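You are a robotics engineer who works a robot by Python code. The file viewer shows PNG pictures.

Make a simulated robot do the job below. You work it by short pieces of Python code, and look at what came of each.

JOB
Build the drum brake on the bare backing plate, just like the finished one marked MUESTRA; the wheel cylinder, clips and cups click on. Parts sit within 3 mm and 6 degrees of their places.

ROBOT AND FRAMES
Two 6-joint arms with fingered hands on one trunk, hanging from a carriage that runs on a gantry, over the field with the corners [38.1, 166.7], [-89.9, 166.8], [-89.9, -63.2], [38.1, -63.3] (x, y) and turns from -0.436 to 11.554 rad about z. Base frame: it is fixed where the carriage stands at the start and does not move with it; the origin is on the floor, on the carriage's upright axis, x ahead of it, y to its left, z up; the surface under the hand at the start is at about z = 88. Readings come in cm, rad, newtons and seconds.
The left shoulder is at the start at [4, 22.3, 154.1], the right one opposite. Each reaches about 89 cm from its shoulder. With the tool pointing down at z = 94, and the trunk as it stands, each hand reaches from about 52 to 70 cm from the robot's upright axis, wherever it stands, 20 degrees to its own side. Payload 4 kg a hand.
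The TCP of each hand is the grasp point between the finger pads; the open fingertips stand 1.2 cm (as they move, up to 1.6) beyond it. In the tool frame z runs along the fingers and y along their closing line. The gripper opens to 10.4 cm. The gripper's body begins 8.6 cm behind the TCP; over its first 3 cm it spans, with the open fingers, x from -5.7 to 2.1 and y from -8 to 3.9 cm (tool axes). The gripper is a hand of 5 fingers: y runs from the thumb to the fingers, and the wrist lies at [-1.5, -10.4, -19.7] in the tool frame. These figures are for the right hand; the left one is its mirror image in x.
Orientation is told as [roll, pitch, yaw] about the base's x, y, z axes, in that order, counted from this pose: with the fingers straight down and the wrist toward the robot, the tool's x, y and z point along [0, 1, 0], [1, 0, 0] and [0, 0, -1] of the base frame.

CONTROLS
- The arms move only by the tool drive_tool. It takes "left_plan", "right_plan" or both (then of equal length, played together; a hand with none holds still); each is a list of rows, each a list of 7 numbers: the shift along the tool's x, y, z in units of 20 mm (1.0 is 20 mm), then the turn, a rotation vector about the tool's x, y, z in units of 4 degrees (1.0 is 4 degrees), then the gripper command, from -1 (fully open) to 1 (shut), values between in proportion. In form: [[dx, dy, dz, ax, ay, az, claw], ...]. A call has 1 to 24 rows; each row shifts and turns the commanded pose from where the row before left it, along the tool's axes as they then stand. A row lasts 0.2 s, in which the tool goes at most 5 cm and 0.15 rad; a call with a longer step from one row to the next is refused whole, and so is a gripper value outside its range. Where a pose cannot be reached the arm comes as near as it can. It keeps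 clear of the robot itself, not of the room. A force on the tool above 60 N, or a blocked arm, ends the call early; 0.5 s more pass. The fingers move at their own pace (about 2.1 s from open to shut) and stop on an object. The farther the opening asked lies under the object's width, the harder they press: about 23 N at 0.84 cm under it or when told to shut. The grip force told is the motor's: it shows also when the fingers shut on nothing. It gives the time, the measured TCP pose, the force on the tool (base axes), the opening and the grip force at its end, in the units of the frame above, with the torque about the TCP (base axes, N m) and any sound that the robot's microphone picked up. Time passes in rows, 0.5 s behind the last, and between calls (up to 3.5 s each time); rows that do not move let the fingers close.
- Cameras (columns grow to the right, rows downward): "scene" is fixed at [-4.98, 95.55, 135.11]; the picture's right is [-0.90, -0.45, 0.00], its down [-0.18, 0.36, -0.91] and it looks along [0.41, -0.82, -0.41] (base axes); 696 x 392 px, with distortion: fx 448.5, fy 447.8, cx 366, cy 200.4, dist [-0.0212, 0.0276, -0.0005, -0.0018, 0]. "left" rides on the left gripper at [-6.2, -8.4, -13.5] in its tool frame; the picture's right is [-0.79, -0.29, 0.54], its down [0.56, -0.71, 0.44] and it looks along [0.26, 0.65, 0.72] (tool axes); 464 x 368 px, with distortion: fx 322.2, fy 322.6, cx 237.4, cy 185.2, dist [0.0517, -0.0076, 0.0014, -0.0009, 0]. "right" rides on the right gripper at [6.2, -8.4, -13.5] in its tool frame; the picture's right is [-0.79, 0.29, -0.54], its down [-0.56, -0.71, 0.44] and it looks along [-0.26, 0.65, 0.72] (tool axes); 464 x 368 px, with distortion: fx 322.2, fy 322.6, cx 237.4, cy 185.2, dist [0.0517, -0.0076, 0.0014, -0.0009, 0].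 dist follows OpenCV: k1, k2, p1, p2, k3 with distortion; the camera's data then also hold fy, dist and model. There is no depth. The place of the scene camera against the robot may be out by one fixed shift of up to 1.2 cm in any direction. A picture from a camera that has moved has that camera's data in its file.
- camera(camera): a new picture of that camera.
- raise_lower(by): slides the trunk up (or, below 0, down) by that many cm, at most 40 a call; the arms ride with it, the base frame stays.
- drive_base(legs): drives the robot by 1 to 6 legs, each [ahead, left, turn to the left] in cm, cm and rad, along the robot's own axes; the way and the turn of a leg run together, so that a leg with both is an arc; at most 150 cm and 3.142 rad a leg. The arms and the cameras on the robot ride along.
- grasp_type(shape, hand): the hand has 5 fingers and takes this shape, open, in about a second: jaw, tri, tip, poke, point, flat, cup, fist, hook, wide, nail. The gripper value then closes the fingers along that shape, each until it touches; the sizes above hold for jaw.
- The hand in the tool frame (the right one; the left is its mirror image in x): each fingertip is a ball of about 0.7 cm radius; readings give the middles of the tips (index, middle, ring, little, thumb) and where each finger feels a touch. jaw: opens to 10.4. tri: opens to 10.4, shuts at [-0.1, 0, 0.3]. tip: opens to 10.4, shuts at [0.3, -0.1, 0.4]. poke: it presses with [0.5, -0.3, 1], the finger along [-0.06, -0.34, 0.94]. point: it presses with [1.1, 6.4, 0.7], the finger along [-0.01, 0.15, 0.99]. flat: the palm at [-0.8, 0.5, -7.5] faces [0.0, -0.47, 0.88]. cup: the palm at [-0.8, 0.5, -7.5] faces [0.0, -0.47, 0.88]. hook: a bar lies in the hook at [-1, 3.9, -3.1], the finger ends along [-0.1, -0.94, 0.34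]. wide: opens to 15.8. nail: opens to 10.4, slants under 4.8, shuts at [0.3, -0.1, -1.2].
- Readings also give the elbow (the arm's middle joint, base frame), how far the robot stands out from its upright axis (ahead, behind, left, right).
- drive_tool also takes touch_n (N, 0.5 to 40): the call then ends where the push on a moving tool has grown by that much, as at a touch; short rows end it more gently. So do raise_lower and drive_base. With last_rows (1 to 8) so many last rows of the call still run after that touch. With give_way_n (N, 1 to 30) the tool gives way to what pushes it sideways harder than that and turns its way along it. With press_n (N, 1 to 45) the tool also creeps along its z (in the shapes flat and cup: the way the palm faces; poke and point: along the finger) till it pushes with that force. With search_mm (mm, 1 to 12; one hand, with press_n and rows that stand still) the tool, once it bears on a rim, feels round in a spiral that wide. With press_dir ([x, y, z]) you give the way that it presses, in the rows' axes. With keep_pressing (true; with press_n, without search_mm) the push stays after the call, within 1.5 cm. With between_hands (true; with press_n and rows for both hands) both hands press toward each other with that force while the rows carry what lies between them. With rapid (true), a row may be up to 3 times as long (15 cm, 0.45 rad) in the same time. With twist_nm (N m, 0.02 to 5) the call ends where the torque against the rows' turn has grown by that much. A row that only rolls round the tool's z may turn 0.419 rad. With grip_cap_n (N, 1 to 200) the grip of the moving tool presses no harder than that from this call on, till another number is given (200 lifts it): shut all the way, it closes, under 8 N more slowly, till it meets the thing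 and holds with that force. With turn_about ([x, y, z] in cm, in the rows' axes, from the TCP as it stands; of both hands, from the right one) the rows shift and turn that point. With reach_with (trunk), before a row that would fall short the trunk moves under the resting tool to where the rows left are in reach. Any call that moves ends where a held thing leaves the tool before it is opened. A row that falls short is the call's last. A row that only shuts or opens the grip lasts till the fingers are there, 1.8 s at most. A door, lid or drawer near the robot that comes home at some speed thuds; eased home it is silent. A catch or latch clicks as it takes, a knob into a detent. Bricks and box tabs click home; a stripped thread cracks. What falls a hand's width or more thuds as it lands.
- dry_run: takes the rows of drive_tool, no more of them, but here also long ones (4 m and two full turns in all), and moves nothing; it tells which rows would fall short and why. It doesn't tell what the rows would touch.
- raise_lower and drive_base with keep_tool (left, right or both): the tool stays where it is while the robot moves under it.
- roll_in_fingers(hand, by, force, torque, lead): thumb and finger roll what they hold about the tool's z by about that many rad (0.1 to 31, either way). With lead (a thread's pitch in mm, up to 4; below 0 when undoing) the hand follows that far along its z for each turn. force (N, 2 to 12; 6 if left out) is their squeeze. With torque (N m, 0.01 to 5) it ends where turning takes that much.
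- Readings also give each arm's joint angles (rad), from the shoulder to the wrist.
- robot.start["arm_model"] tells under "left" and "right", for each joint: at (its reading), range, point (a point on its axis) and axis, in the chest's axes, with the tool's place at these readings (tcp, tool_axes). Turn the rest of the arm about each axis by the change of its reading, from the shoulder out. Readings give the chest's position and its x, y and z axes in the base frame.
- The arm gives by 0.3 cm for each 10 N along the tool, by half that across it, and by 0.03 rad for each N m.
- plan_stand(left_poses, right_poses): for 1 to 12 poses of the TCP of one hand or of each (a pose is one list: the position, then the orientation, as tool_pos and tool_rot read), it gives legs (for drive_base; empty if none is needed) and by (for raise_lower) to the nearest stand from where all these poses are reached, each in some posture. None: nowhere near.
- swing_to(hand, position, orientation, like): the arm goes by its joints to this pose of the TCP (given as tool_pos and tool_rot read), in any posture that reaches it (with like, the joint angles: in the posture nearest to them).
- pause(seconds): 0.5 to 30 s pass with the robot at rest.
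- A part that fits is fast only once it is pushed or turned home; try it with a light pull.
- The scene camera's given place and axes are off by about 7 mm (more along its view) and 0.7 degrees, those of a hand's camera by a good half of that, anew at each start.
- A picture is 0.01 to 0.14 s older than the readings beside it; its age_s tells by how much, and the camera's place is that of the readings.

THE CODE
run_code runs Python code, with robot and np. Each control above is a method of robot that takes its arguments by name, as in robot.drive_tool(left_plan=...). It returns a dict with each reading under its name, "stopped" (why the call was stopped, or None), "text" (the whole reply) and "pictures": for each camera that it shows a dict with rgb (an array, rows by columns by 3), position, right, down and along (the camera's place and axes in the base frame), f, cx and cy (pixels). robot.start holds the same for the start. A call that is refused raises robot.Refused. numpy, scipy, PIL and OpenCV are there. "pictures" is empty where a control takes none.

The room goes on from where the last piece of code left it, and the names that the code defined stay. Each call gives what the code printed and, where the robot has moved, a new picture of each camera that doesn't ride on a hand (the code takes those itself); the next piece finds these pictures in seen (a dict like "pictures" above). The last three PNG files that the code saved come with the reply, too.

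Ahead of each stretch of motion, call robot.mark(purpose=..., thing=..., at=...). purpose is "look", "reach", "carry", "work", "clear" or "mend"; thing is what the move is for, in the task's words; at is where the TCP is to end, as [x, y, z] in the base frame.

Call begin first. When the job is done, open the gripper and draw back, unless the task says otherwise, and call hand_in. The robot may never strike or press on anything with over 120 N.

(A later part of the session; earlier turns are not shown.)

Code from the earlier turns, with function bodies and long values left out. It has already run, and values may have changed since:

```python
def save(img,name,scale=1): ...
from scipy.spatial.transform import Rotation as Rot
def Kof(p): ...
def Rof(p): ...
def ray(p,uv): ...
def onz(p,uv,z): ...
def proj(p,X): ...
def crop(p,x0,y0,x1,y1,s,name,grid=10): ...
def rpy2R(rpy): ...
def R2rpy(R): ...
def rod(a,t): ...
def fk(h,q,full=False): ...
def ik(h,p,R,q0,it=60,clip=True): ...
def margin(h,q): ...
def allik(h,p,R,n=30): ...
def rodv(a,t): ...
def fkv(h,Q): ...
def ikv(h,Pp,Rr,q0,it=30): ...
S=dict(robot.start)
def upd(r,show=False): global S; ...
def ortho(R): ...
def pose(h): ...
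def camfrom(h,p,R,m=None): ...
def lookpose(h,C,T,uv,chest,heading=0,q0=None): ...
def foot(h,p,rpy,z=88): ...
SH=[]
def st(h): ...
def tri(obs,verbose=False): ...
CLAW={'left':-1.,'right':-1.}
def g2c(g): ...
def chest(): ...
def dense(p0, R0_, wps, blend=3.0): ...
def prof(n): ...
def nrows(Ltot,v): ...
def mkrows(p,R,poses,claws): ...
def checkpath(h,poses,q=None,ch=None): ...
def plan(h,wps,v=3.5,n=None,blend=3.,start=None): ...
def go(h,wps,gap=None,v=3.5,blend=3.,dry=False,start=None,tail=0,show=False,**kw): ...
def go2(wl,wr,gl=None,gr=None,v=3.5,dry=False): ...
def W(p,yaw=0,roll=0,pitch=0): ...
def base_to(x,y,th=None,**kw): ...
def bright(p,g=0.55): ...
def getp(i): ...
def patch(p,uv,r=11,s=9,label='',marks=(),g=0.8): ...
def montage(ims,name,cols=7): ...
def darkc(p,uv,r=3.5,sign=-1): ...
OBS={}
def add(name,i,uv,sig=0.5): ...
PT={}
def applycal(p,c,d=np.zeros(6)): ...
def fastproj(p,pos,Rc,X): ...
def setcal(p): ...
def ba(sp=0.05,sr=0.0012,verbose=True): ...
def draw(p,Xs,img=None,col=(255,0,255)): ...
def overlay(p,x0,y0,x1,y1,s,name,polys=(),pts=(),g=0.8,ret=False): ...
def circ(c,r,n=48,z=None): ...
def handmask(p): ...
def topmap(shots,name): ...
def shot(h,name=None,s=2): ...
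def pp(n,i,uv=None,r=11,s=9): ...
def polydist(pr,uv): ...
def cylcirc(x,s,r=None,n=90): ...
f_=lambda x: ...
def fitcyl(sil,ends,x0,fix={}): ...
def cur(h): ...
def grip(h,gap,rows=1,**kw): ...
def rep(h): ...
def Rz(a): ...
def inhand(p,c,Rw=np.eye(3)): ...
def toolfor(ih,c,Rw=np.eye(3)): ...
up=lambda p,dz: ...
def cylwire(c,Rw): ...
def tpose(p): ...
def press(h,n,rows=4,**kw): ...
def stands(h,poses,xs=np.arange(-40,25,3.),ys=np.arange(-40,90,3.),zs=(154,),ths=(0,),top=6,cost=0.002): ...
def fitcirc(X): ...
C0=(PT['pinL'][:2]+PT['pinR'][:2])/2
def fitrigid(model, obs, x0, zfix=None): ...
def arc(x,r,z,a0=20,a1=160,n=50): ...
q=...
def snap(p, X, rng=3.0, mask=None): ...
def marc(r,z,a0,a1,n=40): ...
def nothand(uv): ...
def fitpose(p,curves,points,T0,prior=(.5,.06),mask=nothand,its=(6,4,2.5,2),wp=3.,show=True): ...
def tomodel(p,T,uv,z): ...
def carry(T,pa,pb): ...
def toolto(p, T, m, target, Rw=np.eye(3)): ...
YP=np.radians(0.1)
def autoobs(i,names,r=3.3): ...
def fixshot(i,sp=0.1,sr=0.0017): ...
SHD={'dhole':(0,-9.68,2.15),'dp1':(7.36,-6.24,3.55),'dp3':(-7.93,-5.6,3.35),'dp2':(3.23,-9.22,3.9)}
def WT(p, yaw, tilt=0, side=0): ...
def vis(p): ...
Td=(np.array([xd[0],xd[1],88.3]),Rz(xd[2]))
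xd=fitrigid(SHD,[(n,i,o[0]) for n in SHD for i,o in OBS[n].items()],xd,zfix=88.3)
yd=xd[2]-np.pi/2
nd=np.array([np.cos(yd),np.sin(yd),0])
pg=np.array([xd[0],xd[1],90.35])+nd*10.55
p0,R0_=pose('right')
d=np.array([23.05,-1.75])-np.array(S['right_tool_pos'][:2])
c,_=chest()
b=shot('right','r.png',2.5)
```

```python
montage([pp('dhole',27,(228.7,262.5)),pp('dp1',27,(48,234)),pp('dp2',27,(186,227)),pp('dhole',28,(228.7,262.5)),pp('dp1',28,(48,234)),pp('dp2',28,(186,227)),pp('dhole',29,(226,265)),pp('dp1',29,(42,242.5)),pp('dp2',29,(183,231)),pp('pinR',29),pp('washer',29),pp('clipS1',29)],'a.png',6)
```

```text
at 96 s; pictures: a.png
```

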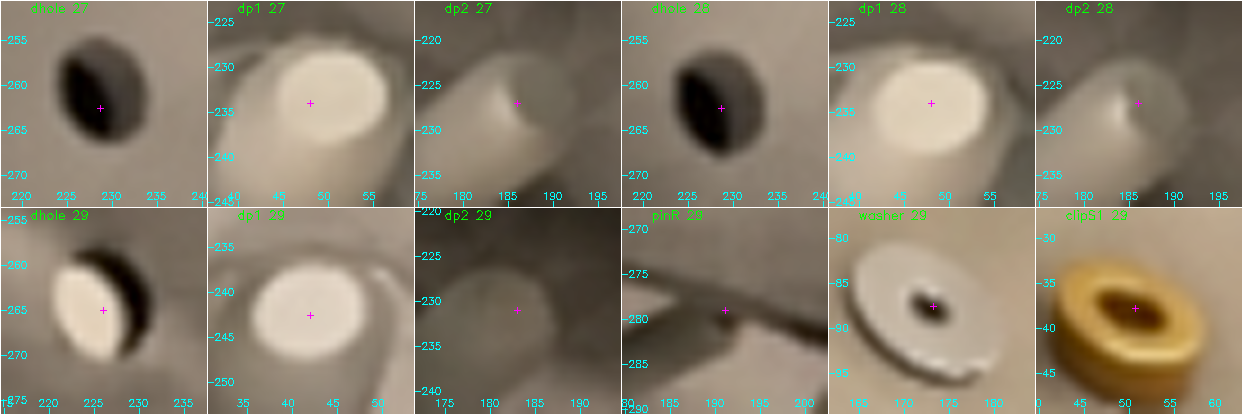

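```python
for n,i,uv,sg in [('dhole',27,(228.8,260.6),.4),('dp1',27,(50.5,233.1),.5),('dp2',27,(188,226.5),.7),('washer',29,(172.6,87.8),.3),('clipS1',29,(50.7,37.9),.4)]: add(n,i,uv,sg)
ba(sp=0.1,sr=0.0017,verbose=['dp','dh','pinR'])
SHD['dp2']=(3.23,-9.22,3.6)
xd=fitrigid(SHD,[(n,i,o[0]) for n in ['dhole','dp1','dp3'] for i,o in OBS[n].items()],xd,zfix=88.3)
Td=(np.array([xd[0],xd[1],88.3]),Rz(xd[2]))
def calcurves(p,T,cs,rng=2.2):
    out=[]
    for c in cs:
        e=snap(p,c@T[1].T+T[0],rng,nothand); m=tomodel(p,T,[u for _,u,_ in e],c[0,2]); a=np.arctan2(m[:,1],m[:,0]); rr=np.hypot(m[:,0],m[:,1])
        co=np.polyfit(a,rr,1); aa=np.arctan2(c[:,1],c[:,0]); r2=np.polyval(co,np.clip(aa,a.min(),a.max())); print(len(e),r2[::12].round(2),np.std(rr-np.polyval(co,a)).round(3))
        out.append(np.c_[r2*np.cos(aa),r2*np.sin(aa),c[:,2]])
    return out
curD=calcurves(SH[27],Td,[marc(12.74,3.7,-140,-40,60),marc(11.92,3.7,-140,-40,60),marc(8.37,2.15,-140,-25,50),marc(12.24,3.7,-140,-40,60)])
dh=tomodel(SH[27],Td,OBS['dhole'][27][0],2.15); d1=tomodel(SH[27],Td,OBS['dp1'][27][0],3.55); print(dh,d1)
T29=fitpose(SH[29],curD,[(dh,(225.9,264.4)),(d1,(41.8,242.2))],carry(Td,SH[27],SH[29]))
print(T29[0],np.degrees(Rot.from_matrix(T29[1]).as_euler('xyz')),'hole',T29[1]@dh+T29[0],PT['pinR'])
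q=PT['pinR']
overlay(SH[29],0,140,400,368,3.6,'a.png',[c@T29[1].T+T29[0] for c in curD])
bw=lambda q:[circ(q,.92,z=94.95),circ(q,.21,z=94.95),circ(q,.92,z=93.3),circ(q,.21,z=97.8),circ(q,.13,z=98.17)]
montage([overlay(SH[29],140,255,210,325,10,'',bw(q),g=.6,ret=True),overlay(SH[10],50,62,120,132,10,'',bw(q),g=.6,ret=True)],'b.png',2)
```

```text
cost 35.7 n 198
left [0.04 0.17 0.14] [0.13 0.04 0.14] +- [0.15 0.15 0.12] [0.16 0.17 0.13]
right [ 0.08  0.01 -0.44] [0.06 0.25 0.29] +- [0.11 0.08 0.12] [0.08 0.09 0.07]
scene [ 0.41 -0.46 -0.96] [-0.18  0.24 -0.06] +- [0.19 0.25 0.17] [0.12 0.1  0.13]
pinR [23.06 -0.86 98.18] +- [0.05 0.05 0.16] {1: [-0.1, 0.3], 6: [0.4, 0.1], 'S': [0.4, 0.3], 10: [-0.1, -0.2], 25: [-0.0, 0.1]}
dp1 [ 45.5  -35.27  91.9 ] +- [0.06 0.06 0.17] {3: [-0.1, 0.3], 26: [0.2, 0.4], 25: [0.2, 0.0], 27: [-0.0, -0.1]}
dp2 [ 48.47 -39.45  92.03] +- [0.12 0.08 0.28] {3: [0.9, -0.2], 26: [-0.0, 0.0], 27: [-0.4, -0.0]}
dhole [ 49.03 -42.56  90.47] +- [0.12 0.1  0.27] {3: [-0.0, 0.3], 26: [-0.1, -0.2], 27: [0.1, 0.1]}
dp3 [ 44.67 -50.04  91.8 ] +- [0.49 0.89 0.37] {10: [0.1, -0.1], 'S': [0.0, 0.2]}
{3: ([-0.03, -0.07, 0.04], [-0.01, 0.0, -0.05]), 4: ([0.01, 0.02, 0.06], [-0.01, 0.0, 0.04]), 5: ([-0.01, 0.01, -0.0], [0.01, 0.01, -0.02]), 6: ([-0.02, -0.06, 0.03], [-0.01, -0.0, 0.03]), 8: ([-0.13, 0.02, -0.09], [0.02, 0.03, -0.04]), 9: ([-0.01, -0.06, -0.07], [-0.02, 0.02, 0.02])}
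[ 39.36 -42.69] 90.67 88.3 [ 0.   0.4  0.1 -0.1  0.3  0.3 -0.3  0.3  0.   0.2  0.3  0.4 -0.3 -0.2
  0.1 -0.6 -0.5  0.1]
28 [12.9  12.87 12.81 12.75 12.69] 0.014
21 [11.99 11.99 11.99 11.93 11.84] 0.008
Traceback (most recent call last):
  File "code55", line 14, in <module>
    curD=calcurves(SH[27],Td,[marc(12.74,3.7,-140,-40,60),marc(11.92,3.7,-140,-40,60),marc(8.37,2.15,-140,-25,50),marc(12.24,3.7,-140,-40,60)])
  File "code55", line 10, in calcurves
    e=snap(p,c@T[1].T+T[0],rng,nothand); m=tomodel(p,T,[u for _,u,_ in e],c[0,2]); a=np.arctan2(m[:,1],m[:,0]); rr=np.hypot(m[:,0],m[:,1])
                                                                                                ~^^^^^
IndexError: too many indices for array: array is 1-dimensional, but 2 were indexed
at 96 s; pictures: none, as the robot has not moved
```

```python
curD=[marc(12.745,3.7,-140,-40,60),marc(11.92,3.7,-140,-40,60),marc(8.37,2.15,-140,-25,50),marc(12.24,3.7,-140,-40,60)]
dh=np.array([0,-9.66,2.15]); d1=np.array([7.37,-6.24,3.55])
T27=fitpose(SH[27],curD,[(dh,(228.8,260.6)),(d1,(50.5,233.1))],Td,its=(3,2.5,2),wp=2)
print(T27[0],np.degrees(Rot.from_matrix(T27[1]).as_euler('xyz')))
T29=fitpose(SH[29],curD,[(dh,(225.9,264.4)),(d1,(41.8,242.2))],carry(T27,SH[27],SH[29]),its=(4,3,2),wp=2)
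print(T29[0],np.degrees(Rot.from_matrix(T29[1]).as_euler('xyz')),'hole',T29[1]@dh+T29[0],PT['pinR'])
q=PT['pinR']
montage([overlay(SH[i],0,140,400,368,3.6,'',[c@T[1].T+T[0] for c in curD],[T[1]@v+T[0] for v in (dh,d1)],ret=True) for i,T in ((27,T27),(29,T29))],'a.png',1)
bw=lambda q:[circ(q,.92,z=94.95),circ(q,.21,z=94.95),circ(q,.92,z=93.3),circ(q,.21,z=97.8),circ(q,.13,z=98.17)]
montage([overlay(SH[29],140,255,210,325,10,'',bw(q),g=.6,ret=True),overlay(SH[10],50,62,120,132,10,'',bw(q),g=.6,ret=True)],'b.png',2)
```

```text
dx [-0.08 -0.09  0.06] drot [-0.12 -1.04  0.44] n 120 med 0.21 sd [0.036 0.025 0.047 0.005 0.014 0.011]
[ 39.35678072 -42.85109037  88.2250065 ] [-1.03374826  0.13949952 91.11124934]
dx [ 0.1   0.1  -0.49] drot [-1.54  2.28  0.33] n 131 med 0.21 sd [0.014 0.02  0.034 0.01  0.004 0.006]
[ 22.73494806   9.01755345 100.03054827] [-2.46872897  2.52153996  1.42540499] hole [ 23.08549074  -0.53510764 102.59216611] [23.05558907 -0.86127919 98.18376323]
at 96 s; pictures: a.png, b.png
```

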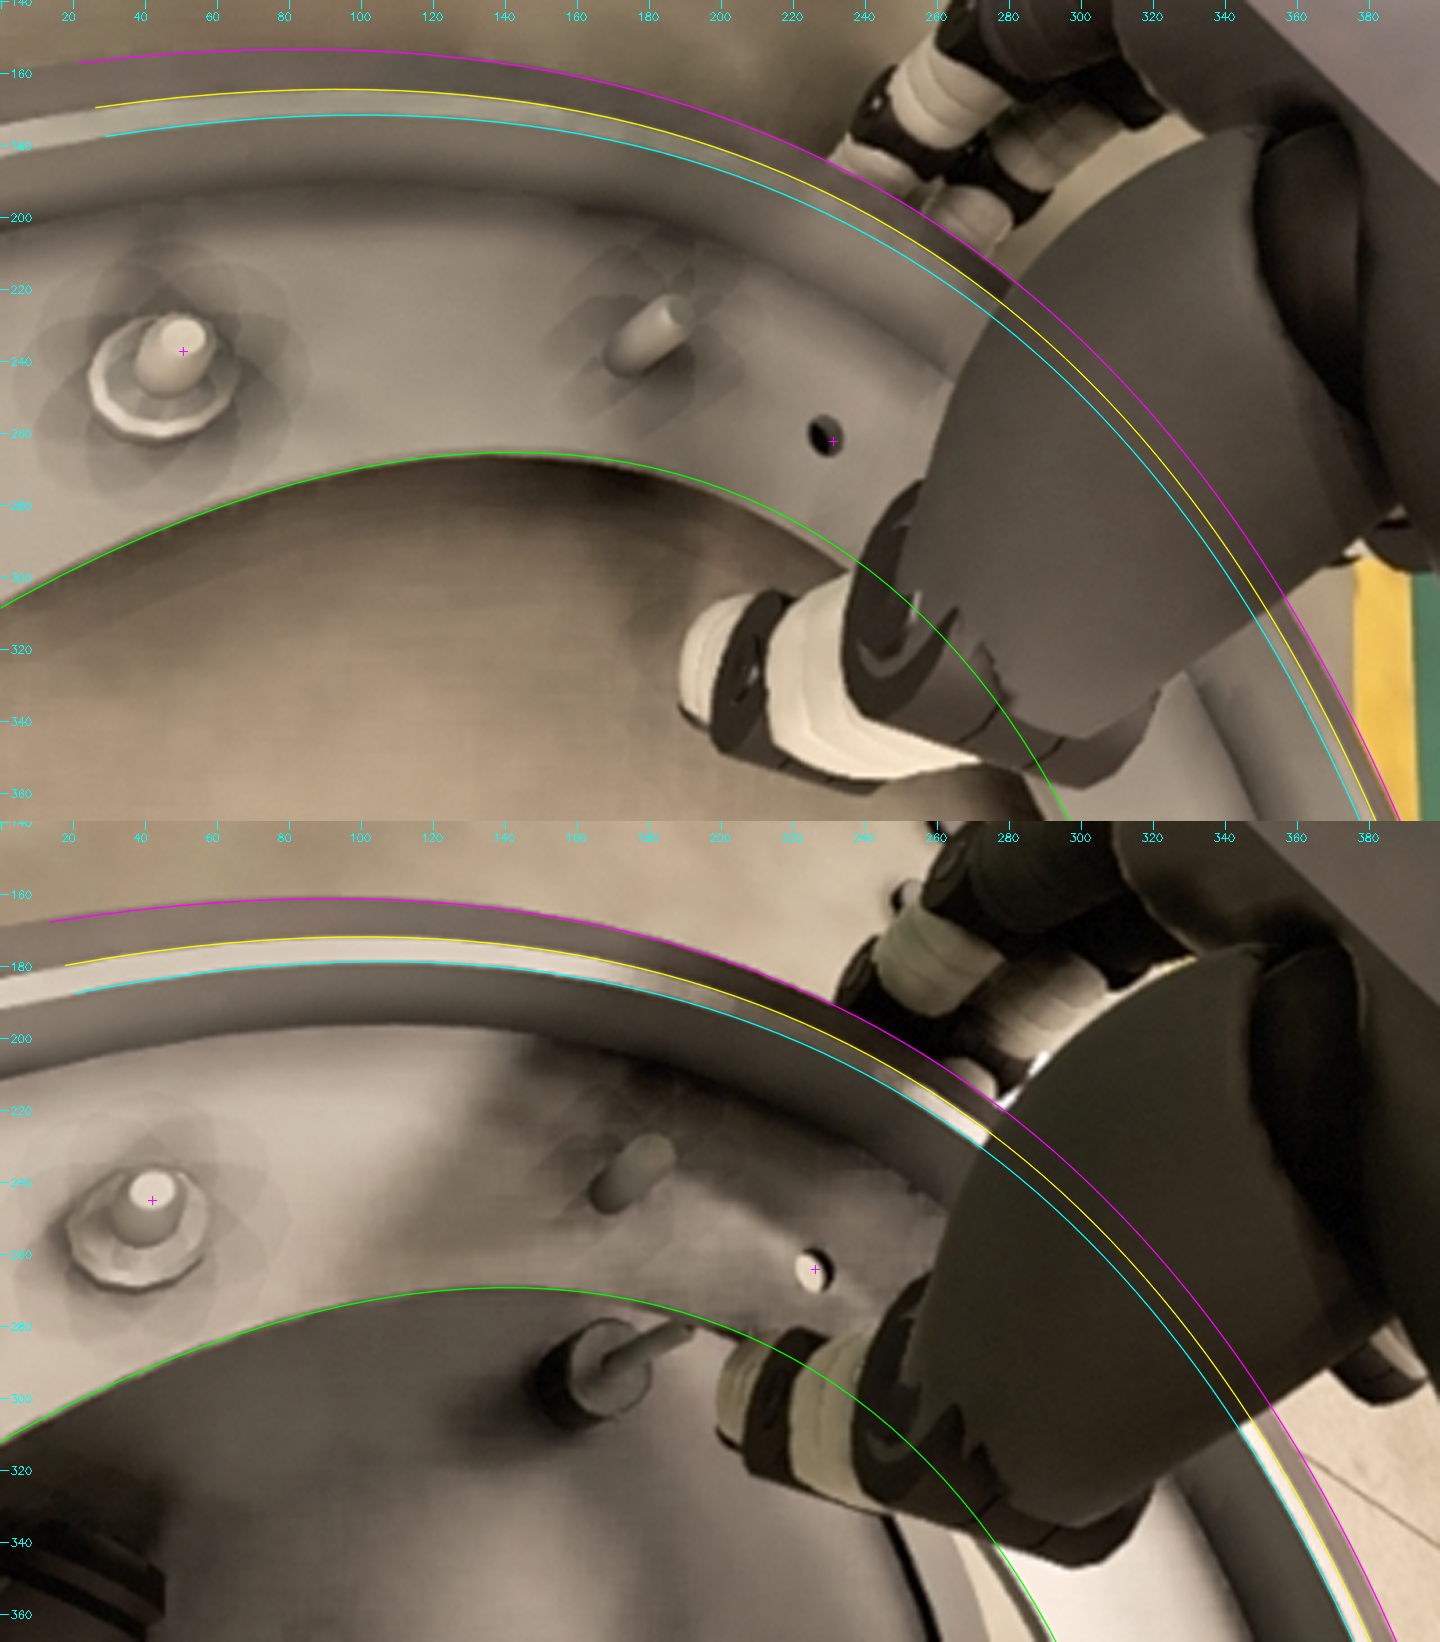

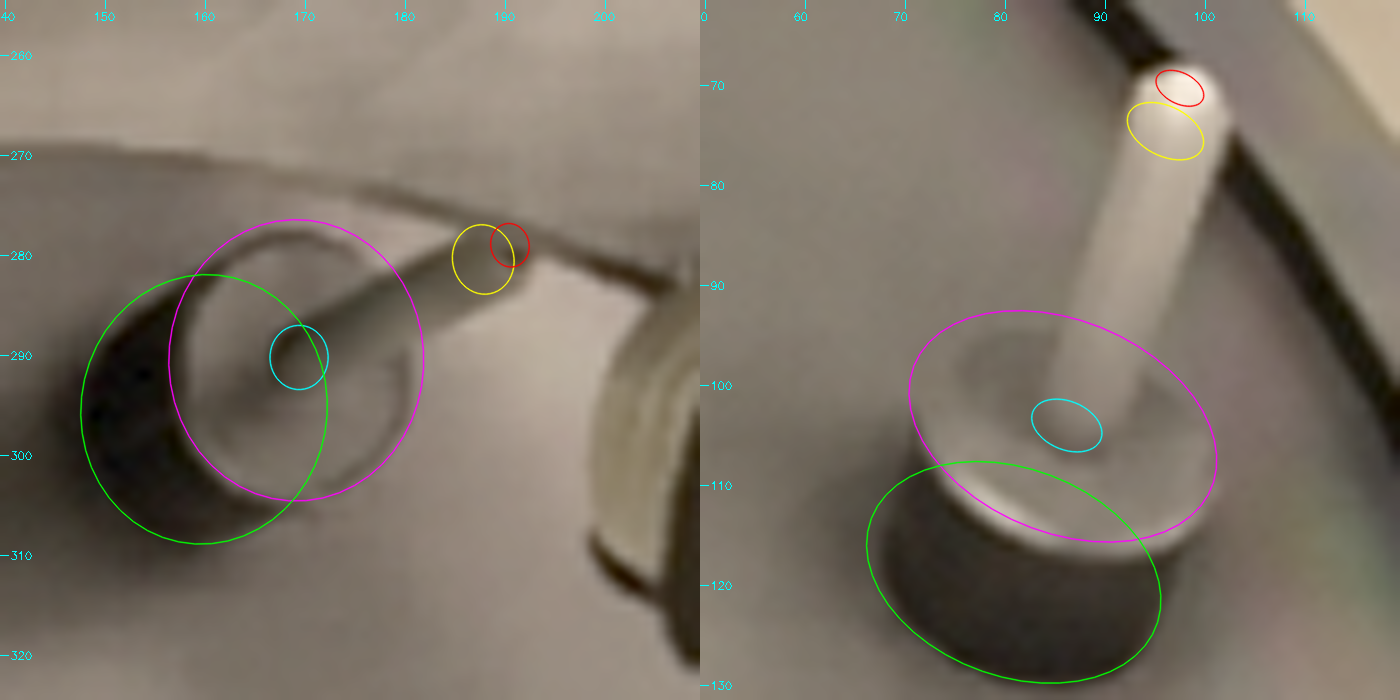

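```python
def nothand2(uv):
    u,v=uv
    return (u<228 and v<255) or (u<190) or (u>345 and v>316 and v<366)
def calcurves(p,T,cs,rng=2.2,mask=nothand2):
    out=[]
    for c in cs:
        e=snap(p,c@T[1].T+T[0],rng,mask); m=tomodel(p,T,[u for _,u,_ in e],c[0,2]); a=np.arctan2(m[:,1],m[:,0]); rr=np.hypot(m[:,0],m[:,1])
        co=np.polyfit(a,rr,2); aa=np.arctan2(c[:,1],c[:,0]); r2=np.polyval(co,np.clip(aa,a.min(),a.max())); print(len(e),r2[::12].round(2),np.std(rr-np.polyval(co,a)).round(3))
        out.append(np.c_[r2*np.cos(aa),r2*np.sin(aa),c[:,2]])
    return out
c27=[c@T27[1].T+T27[0] for c in curD]
Tf=(np.array([39.30,-42.72,88.3]),Rz(np.radians(90.7)))
cs=[tomodel(SH[27],Tf,proj(SH[27],c27[k]),3.7) for k in (0,1,3)]
curD2=calcurves(SH[27],Tf,cs,1.8)
dh=tomodel(SH[27],Tf,OBS['dhole'][27][0],2.15); d1=tomodel(SH[27],Tf,OBS['dp1'][27][0],3.6); print(dh,d1)
T28=fitpose(SH[28],curD2,[(dh,(228.7,262.0)),(d1,(48.0,234.2))],Tf,its=(3,2),mask=nothand2) if 0 else None
T0=carry(Tf,SH[27],SH[29])
T29=fitpose(SH[29],curD2,[(dh,(225.9,264.4)),(d1,(41.8,242.2))],T0,its=(3,2,2),mask=nothand2)
print(T29[0],np.degrees(Rot.from_matrix(T29[1]).as_euler('xyz')),'hole',T29[1]@dh+T29[0],T0[1]@dh+T0[0],PT['pinR'])
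overlay(SH[29],0,140,400,368,3.6,'a.png',[c@T29[1].T+T29[0] for c in curD2],[T29[1]@v+T29[0] for v in (dh,d1)])
```

```text
28 [12.93 12.91 12.87 12.82 12.75] 0.009
31 [12.16 12.12 12.06 11.99 11.91] 0.005
31 [12.46 12.42 12.37 12.29 12.21] 0.005
[ 0.04219655 -9.74496698  2.15      ] [ 7.36860626 -6.28586631  3.6       ]
dx [ 0.05  0.21 -0.33] drot [-2.18  1.89 -0.17] n 96 med 0.12 sd [0.009 0.023 0.047 0.012 0.005 0.005]
[ 22.90349667   9.18835353 100.14565426] [-2.10611462  1.9846102   0.51201946] hole [ 23.11879078  -0.46947893 102.649368  ] [ 23.09595884  -0.66727906 102.78812211] [23.05558907 -0.86127919 98.18376323]
at 96 s; pictures: a.png
```

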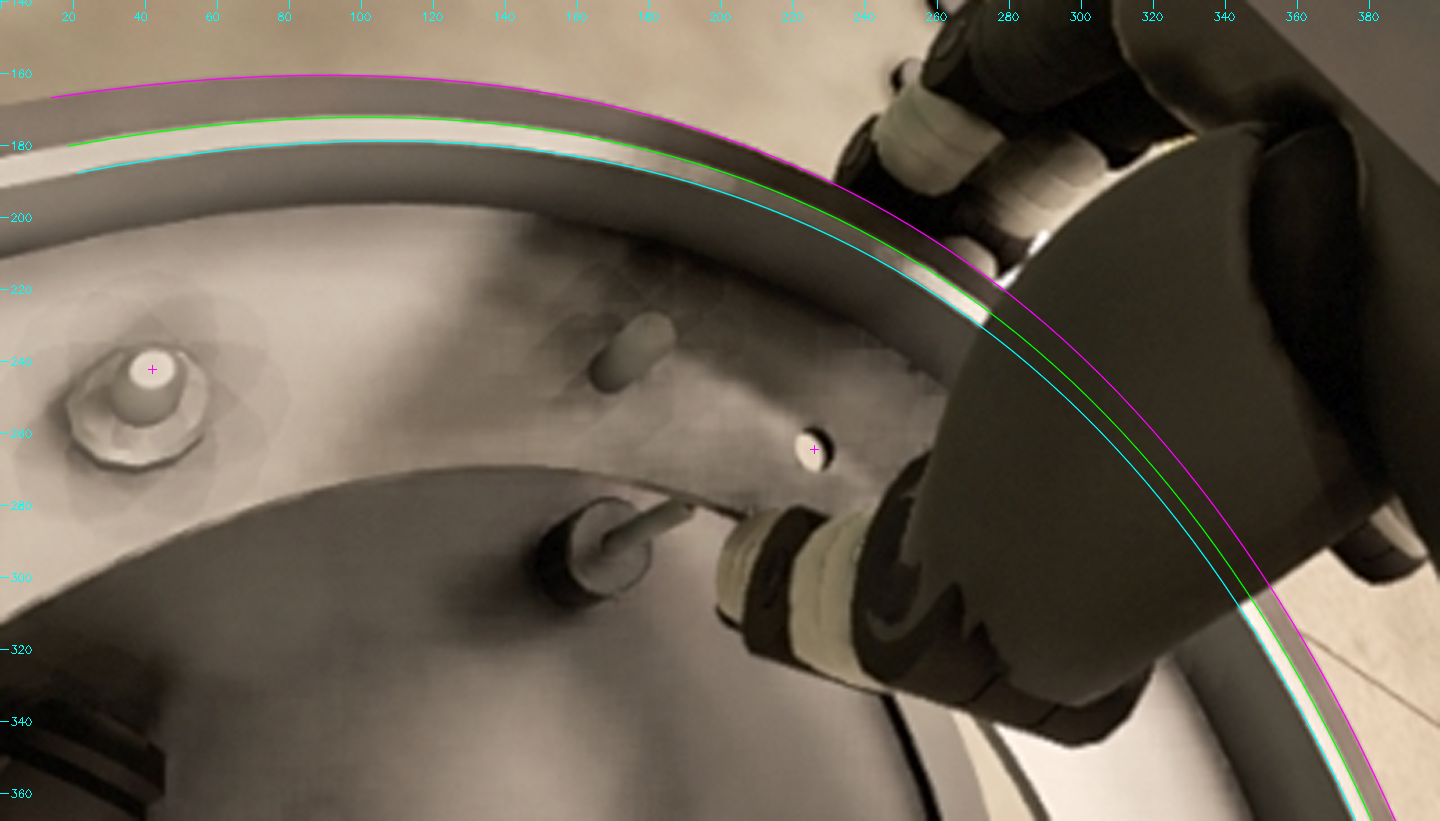

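```python
PR=np.array([23.045,-0.86,0])
pT,RT=toolto(SH[29],T29,dh+[-.02,-.03,0],up(PR,95.45),Rz(YP-np.radians(.6))); print(pT,R2rpy(RT))
go('right',[(up(pT,4.2),RT)],start=tpose(SH[29]),v=1.5); rep('right')
b=shot('right'); autoobs(b['i'],['washer']); autoobs(b['i'],['clipS1'],5); fixshot(b['i'])
T0=carry(T29,SH[29],b); uvh=proj(b,T0[1]@dh+T0[0]); uv1=darkc(b,proj(b,T0[1]@d1+T0[0]),8,1); print(uvh,uv1)
T30=fitpose(b,curD2,[(d1,uv1)],T0,its=(3,2,2),mask=nothand2,prior=(.05,.02))
print(np.degrees(Rot.from_matrix(T30[1]).as_euler('xyz')),'hole',T30[1]@dh+T30[0])
montage([pp('h',b['i'],proj(b,T30[1]@dh+T30[0])),pp('1',b['i'],uv1),pp('pinR',b['i'])],'a.png',3)
```

```text
[22.85629894 -1.84599317 95.42418855] [ 0.03010688  0.03493896 -1.58407508]
right pos [22.88, -1.89, 99.43] rot [0.027, 0.033, -1.583] F [-0.4, 0.5, -6.5] T [-0.08, 0.04, 0.0] gap 3.27 grip 23.2 t 97.2
{'right_touch': [[0.68, 2.07, 0.44], [-1.06, 2.13, 0.5], None, None, [-0.02, -2.11, 0.31]], "right joints allow a turn about the tool's z of": [0.873, -3.84]}
shot 30 right
washer [-1.   0.3]
clipS1 [-1.2  0.8]
DP [-0.04 -0.06  0.07] [-0.02 -0.01 -0.03] [ 0.2  0.3  0.2 -0.3]
[225.82125402 264.48775724] [ 41.87706519 242.48078719]
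dx [-0.01  0.01 -0.  ] drot [-0.13  0.09 -0.12] n 95 med 0.1 sd [0.012 0.016 0.04  0.012 0.004 0.009]
[-0.28064451  0.27438189 -0.52048977] hole [23.04125011 -0.87680997 99.58214984]
at 97 s; pictures: scene, a.png
```

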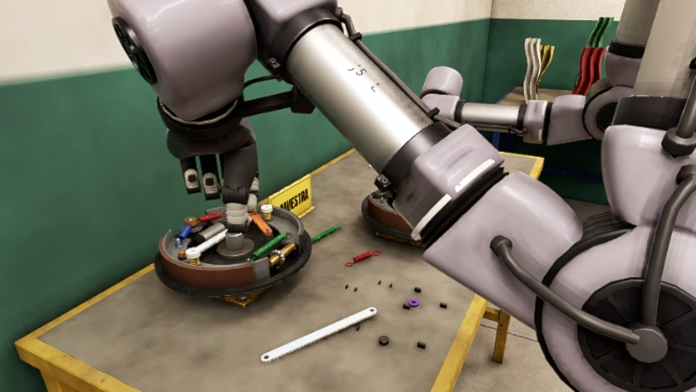

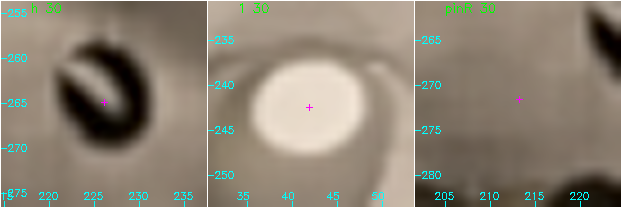

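```python
a,A=tpose(SH[30])
r=go('right',[(up(a,-4.5)+[.02,.03,0],A)],start=(a,A),v=0.4,touch_n=3.5); rep('right')
b=shot('right','r.png',2.5); print(b['tp'])
```

```text
STOPPED: stopped in row 14 (right hand): the force on the tool changed by as much as was asked; the commanded pose now lies on the row's line, as far along as the tool got
right pos [23.05, -1.86, 95.29] rot [0.027, 0.033, -1.583] F [-1.0, 1.8, -4.8] T [-0.06, 0.01, -0.01] gap 3.25 grip 23.0 t 100.6
{'right_touch': [[0.71, 2.07, 0.42], [-1.01, 2.13, 0.45], None, None, [0.01, -2.1, 0.32]], "right joints allow a turn about the tool's z of": [1.571, -4.363], 'stopped in row 14 (right hand)': "the force on the tool changed by as much as was asked; the commanded pose now lies on the row's line, as far along as the tool got"}
shot 31 right
[22.96845409 -1.80959544 95.31900544]
at 101 s; pictures: scene, r.png
```

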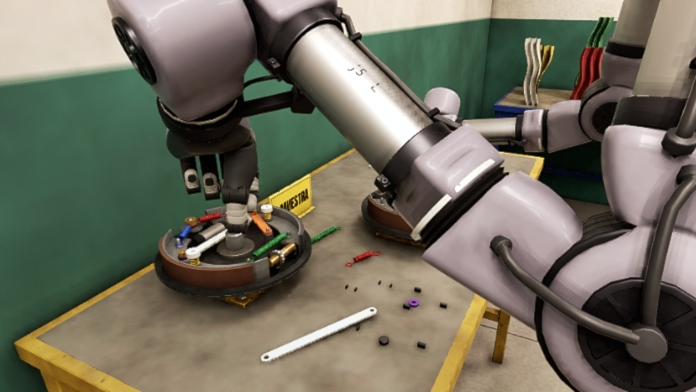

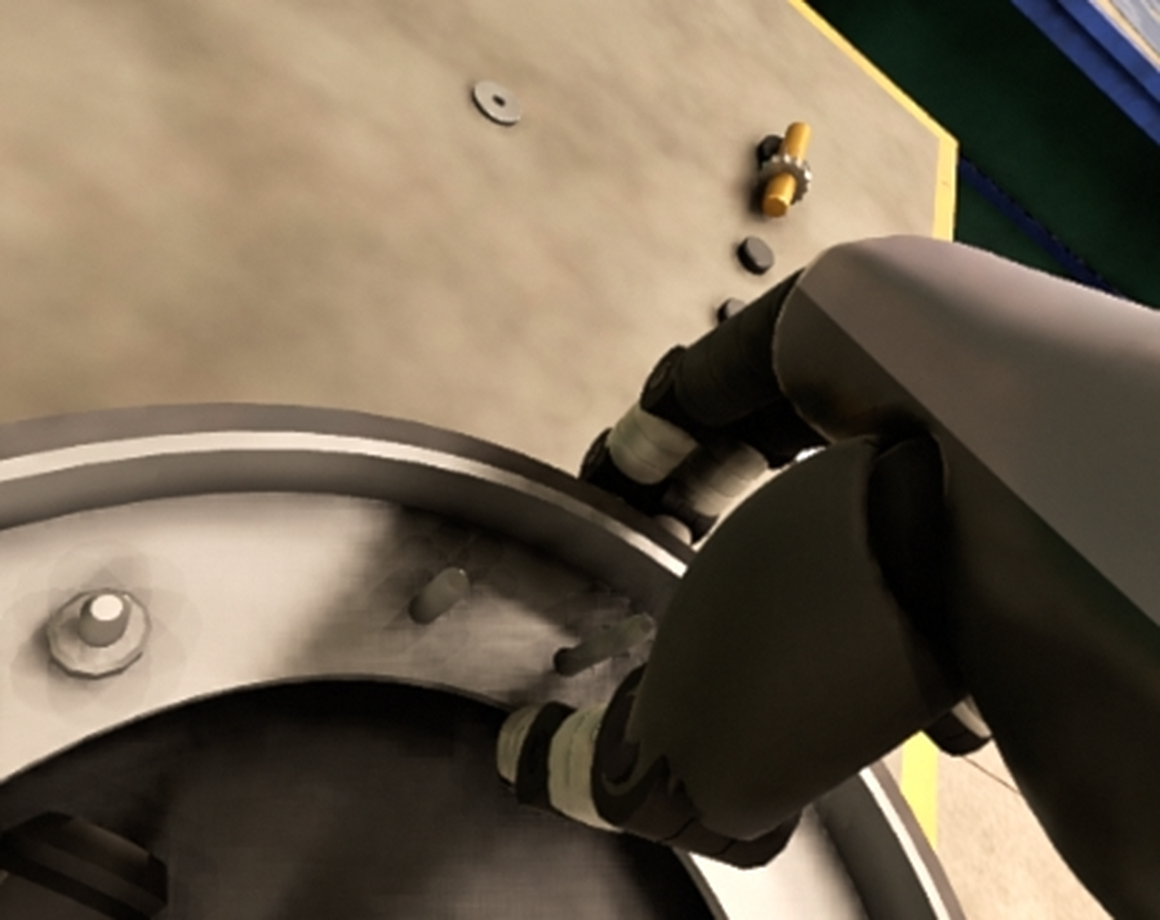

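```python
b=SH[31]; autoobs(31,['washer']); fixshot(31)
u1=darkc(b,(42.5,243),8,1); print(u1,onz(b,u1,96.9)-[*C0,0],onz(b,(184,231),96.95)-[*C0,0])
def around(p,X,w,h,s,**k):
    u=proj(p,X); H_,W_=p['rgb'].shape[:2]; x0=int(np.clip(u[0]-w/2,0,W_-w)); y0=int(np.clip(u[1]-h/2,0,H_-h)); return overlay(p,x0,y0,x0+w,y0+h,s,'',ret=True,**k)
montage([around(getp(i),[18,-35.5,89.3],60,60,8) for i in (4,29,30,31,'S',1)],'a.png',3)
montage([around(getp(i),[38,41.75,95.2],96,80,7) for i in (0,9,'S',5)],'b.png',2)
```

```text
washer [-0.6  0.8]
DP [ 0.   -0.05  0.07] [-0.01 -0.   -0.02] [ 0.3 -0.1]
[ 42.37252912 242.56854856] [ 7.48488861 -6.22549641 96.9       ] [ 3.18666575 -9.2643979  96.95      ]
at 101 s; pictures: a.png, b.png
```

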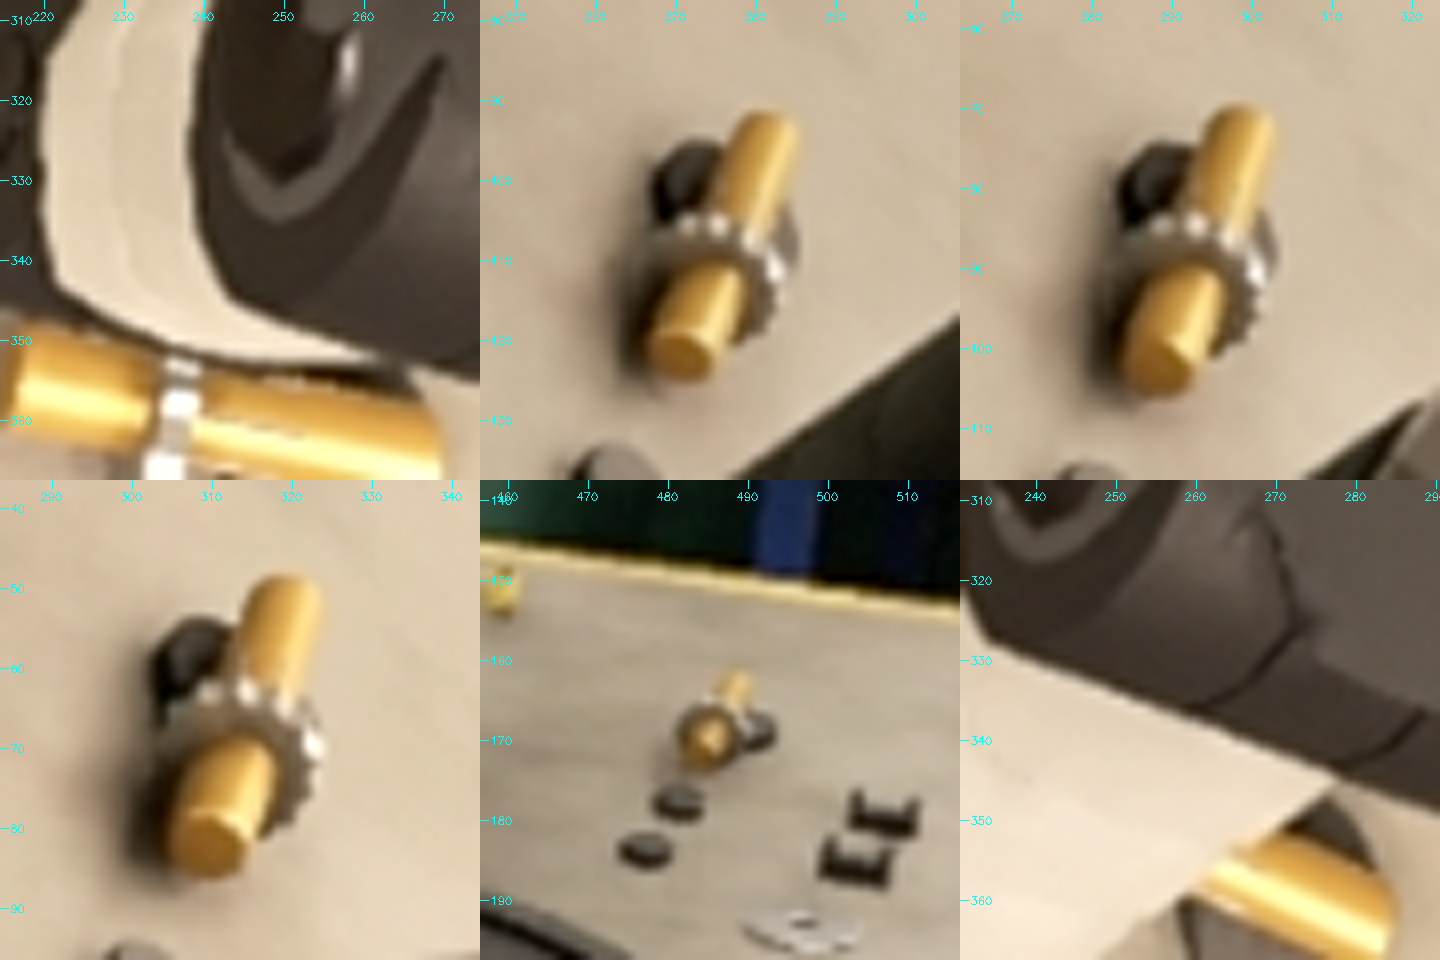

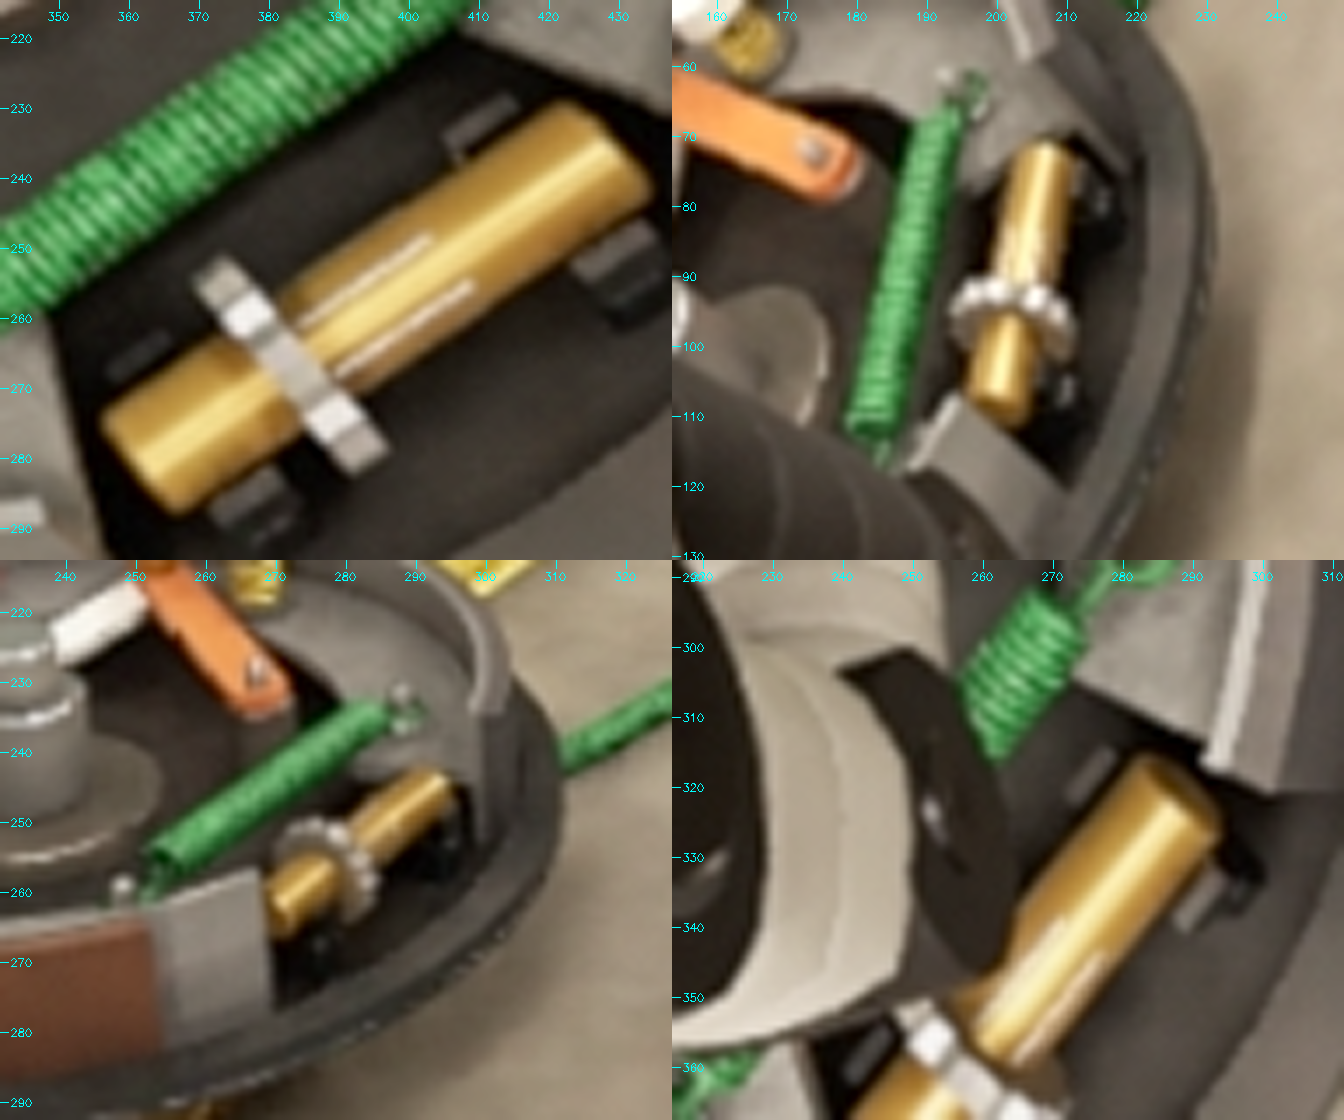

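```python
robot.mark(purpose='clear',thing='dark brake shoe',at=[23,-1.8,103])
p0,R0_=pose('right')
go('right',[(up(p0,-.1),R0_)],v=.2)
grip('right',5.9); rep('right')
for n,d in {'adjN':{29:(270.7,121.7),30:(288.6,102.6),31:(309.8,82.3),'S':(485,169.5),4:(216.3,355.3)},'adjF':{29:(281.3,105),31:(318.7,53),30:(298.5,74),1:(283.3,362),'S':(489,163)}}.items():
    X,e=tri([(getp(i),np.array(u)) for i,u in d.items()]); print(n,X.round(2),e.round(1))
p0,R0_=pose('right')
go('right',[(up(p0,6.5),R0_)],v=3)
robot.mark(purpose='reach',thing='adjuster',at=[18,-35.8,90.3])
upd(robot.grasp_type(shape='tip',hand='right')); CLAW['right']=-1
go('right',[W((25,8,104),np.radians(10))],gap=3.2); rep('right'); print(S['right_fingertips'])
b=shot('right','r0.png',2.5)
base_to(-22,-3); rep('right')
b=shot('right','r.png',2.5)
```

```text
right pos [23.04, -1.86, 95.28] rot [0.028, 0.036, -1.584] F [0.5, 0.7, -0.7] T [0.01, -0.01, -0.01] gap 5.88 grip 0.1 t 104.0
{'left_mean force': [0.2, 0.17, 0.02], 'right_mean force': [-0.15, 0.52, -0.67], "right joints allow a turn about the tool's z of": [1.571, -4.363]}
adjN [ 18.08 -31.6   89.41] [ 0.5  0.3  0.6  0.   0.5 -0.3 -1.1  2.3  0.3 -0.6]
adjF [ 18.13 -38.19  89.66] [-0.4 -8.1 -0.3  2.   0.   1.9 -2.4  1.5 -0.4  1.3]
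right pos [25.15, 7.99, 104.07] rot [-0.005, 0.0, 0.172] F [-0.8, 0.2, -0.3] T [0.01, -0.03, 0.02] gap 3.25 grip 0.2 t 110.1
{"right joints allow a turn about the tool's z of": [2.269, -1.745]}
[[0.74, 2.22, 0.37], [-1.0, -0.41, -4.7], [-2.59, -0.77, -5.52], [-4.15, -1.02, -6.21], [-0.01, -2.41, 0.31]]
shot 32 right
right pos [18.02, -35.66, 103.91] rot [-0.004, 0.002, 0.172] F [-0.1, 1.3, -0.3] T [0.02, 0.01, 0.03] gap 3.25 grip 0.0 t 113.0
shot 33 right
at 113 s; pictures: scene, r0.png, r.png
```

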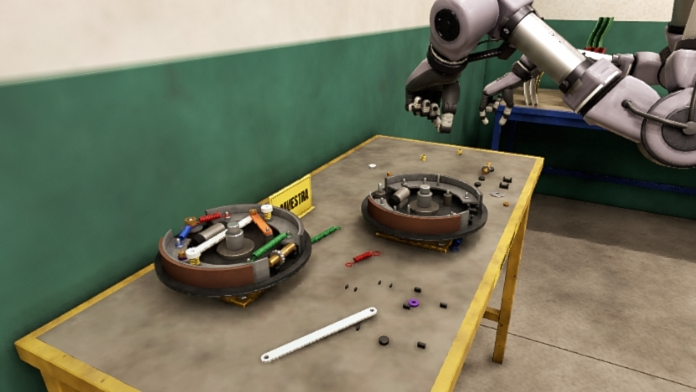

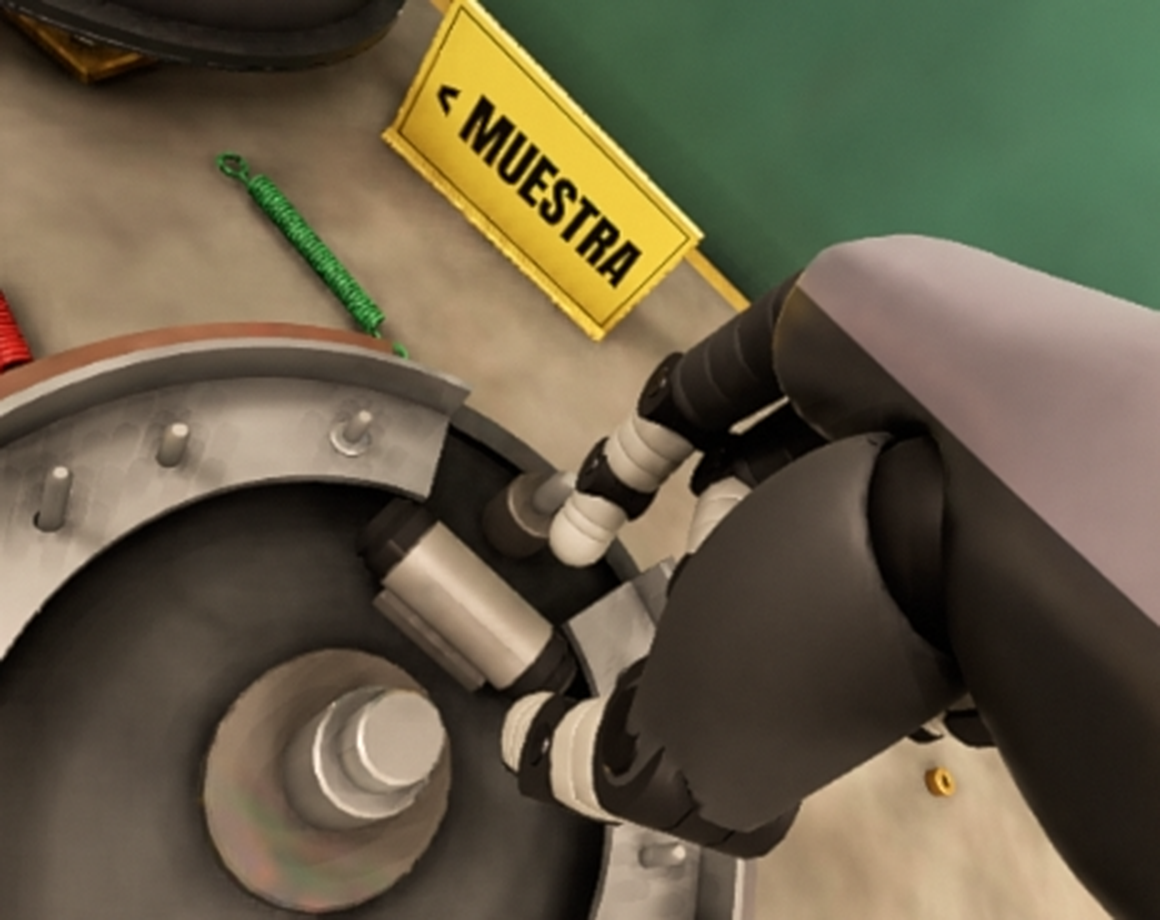

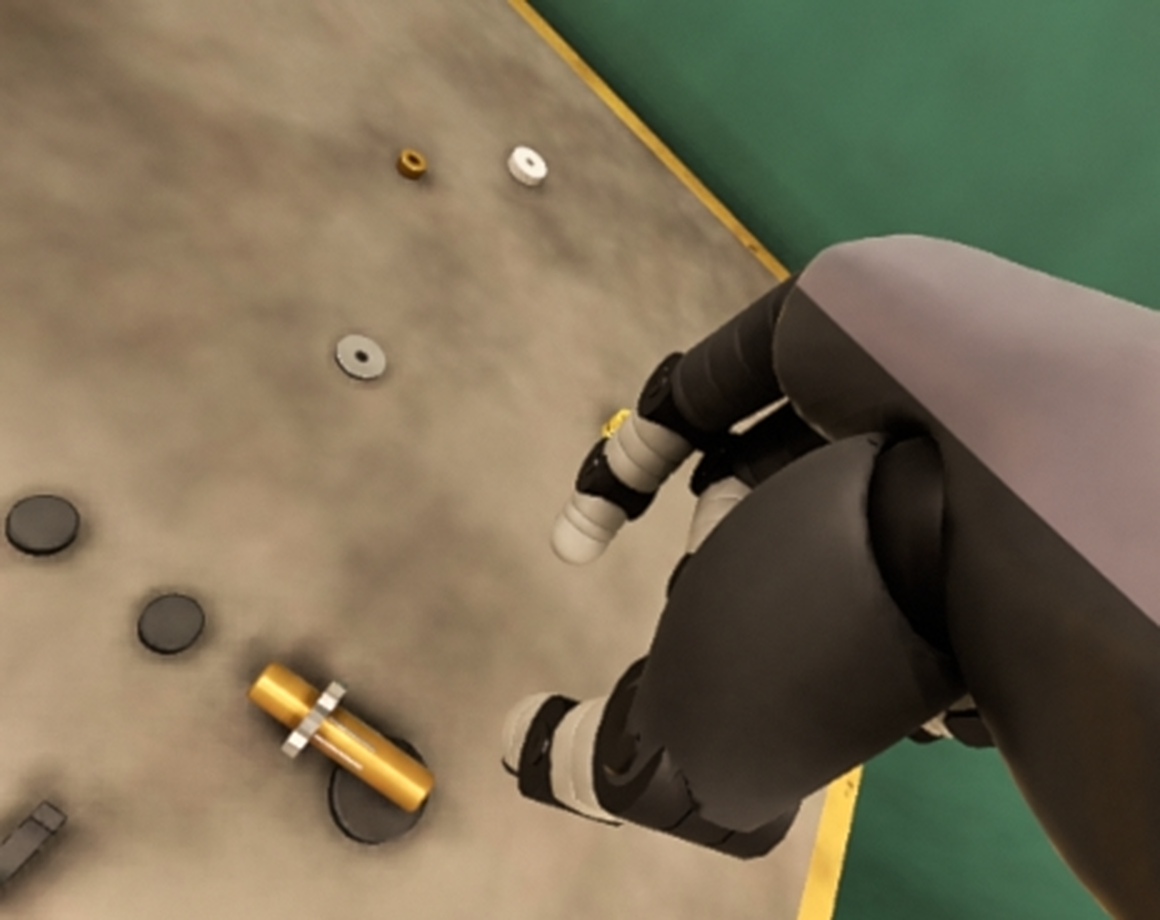

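```python
crop(bright(SH[33],.8),85,250,195,345,11,'a.png')
Cp=np.array([*C0,0])
for n,v in {'sL':(3.23,9.22,96.95),'sR':(3.23,-9.22,96.95),'rL':(7.37,6.25,96.9),'rR':(7.37,-6.25,96.9),'gL':(-7.93,5.6,96.6),'gR':(-7.93,-5.6,96.6)}.items(): PT[n]=Cp+v
montage([pp('pinL',32),pp('sL',32),pp('rL',32),pp('sR',32),pp('hub',32,r=23,s=4)[:188,:188].copy() if 0 else pp('gloop2',32),pp('clipS1',32),pp('washer',33),pp('cup2',33),pp('clipS1',33),pp('disc1',33)],'b.png',5)
```

```text
at 113 s; pictures: a.png, b.png
```

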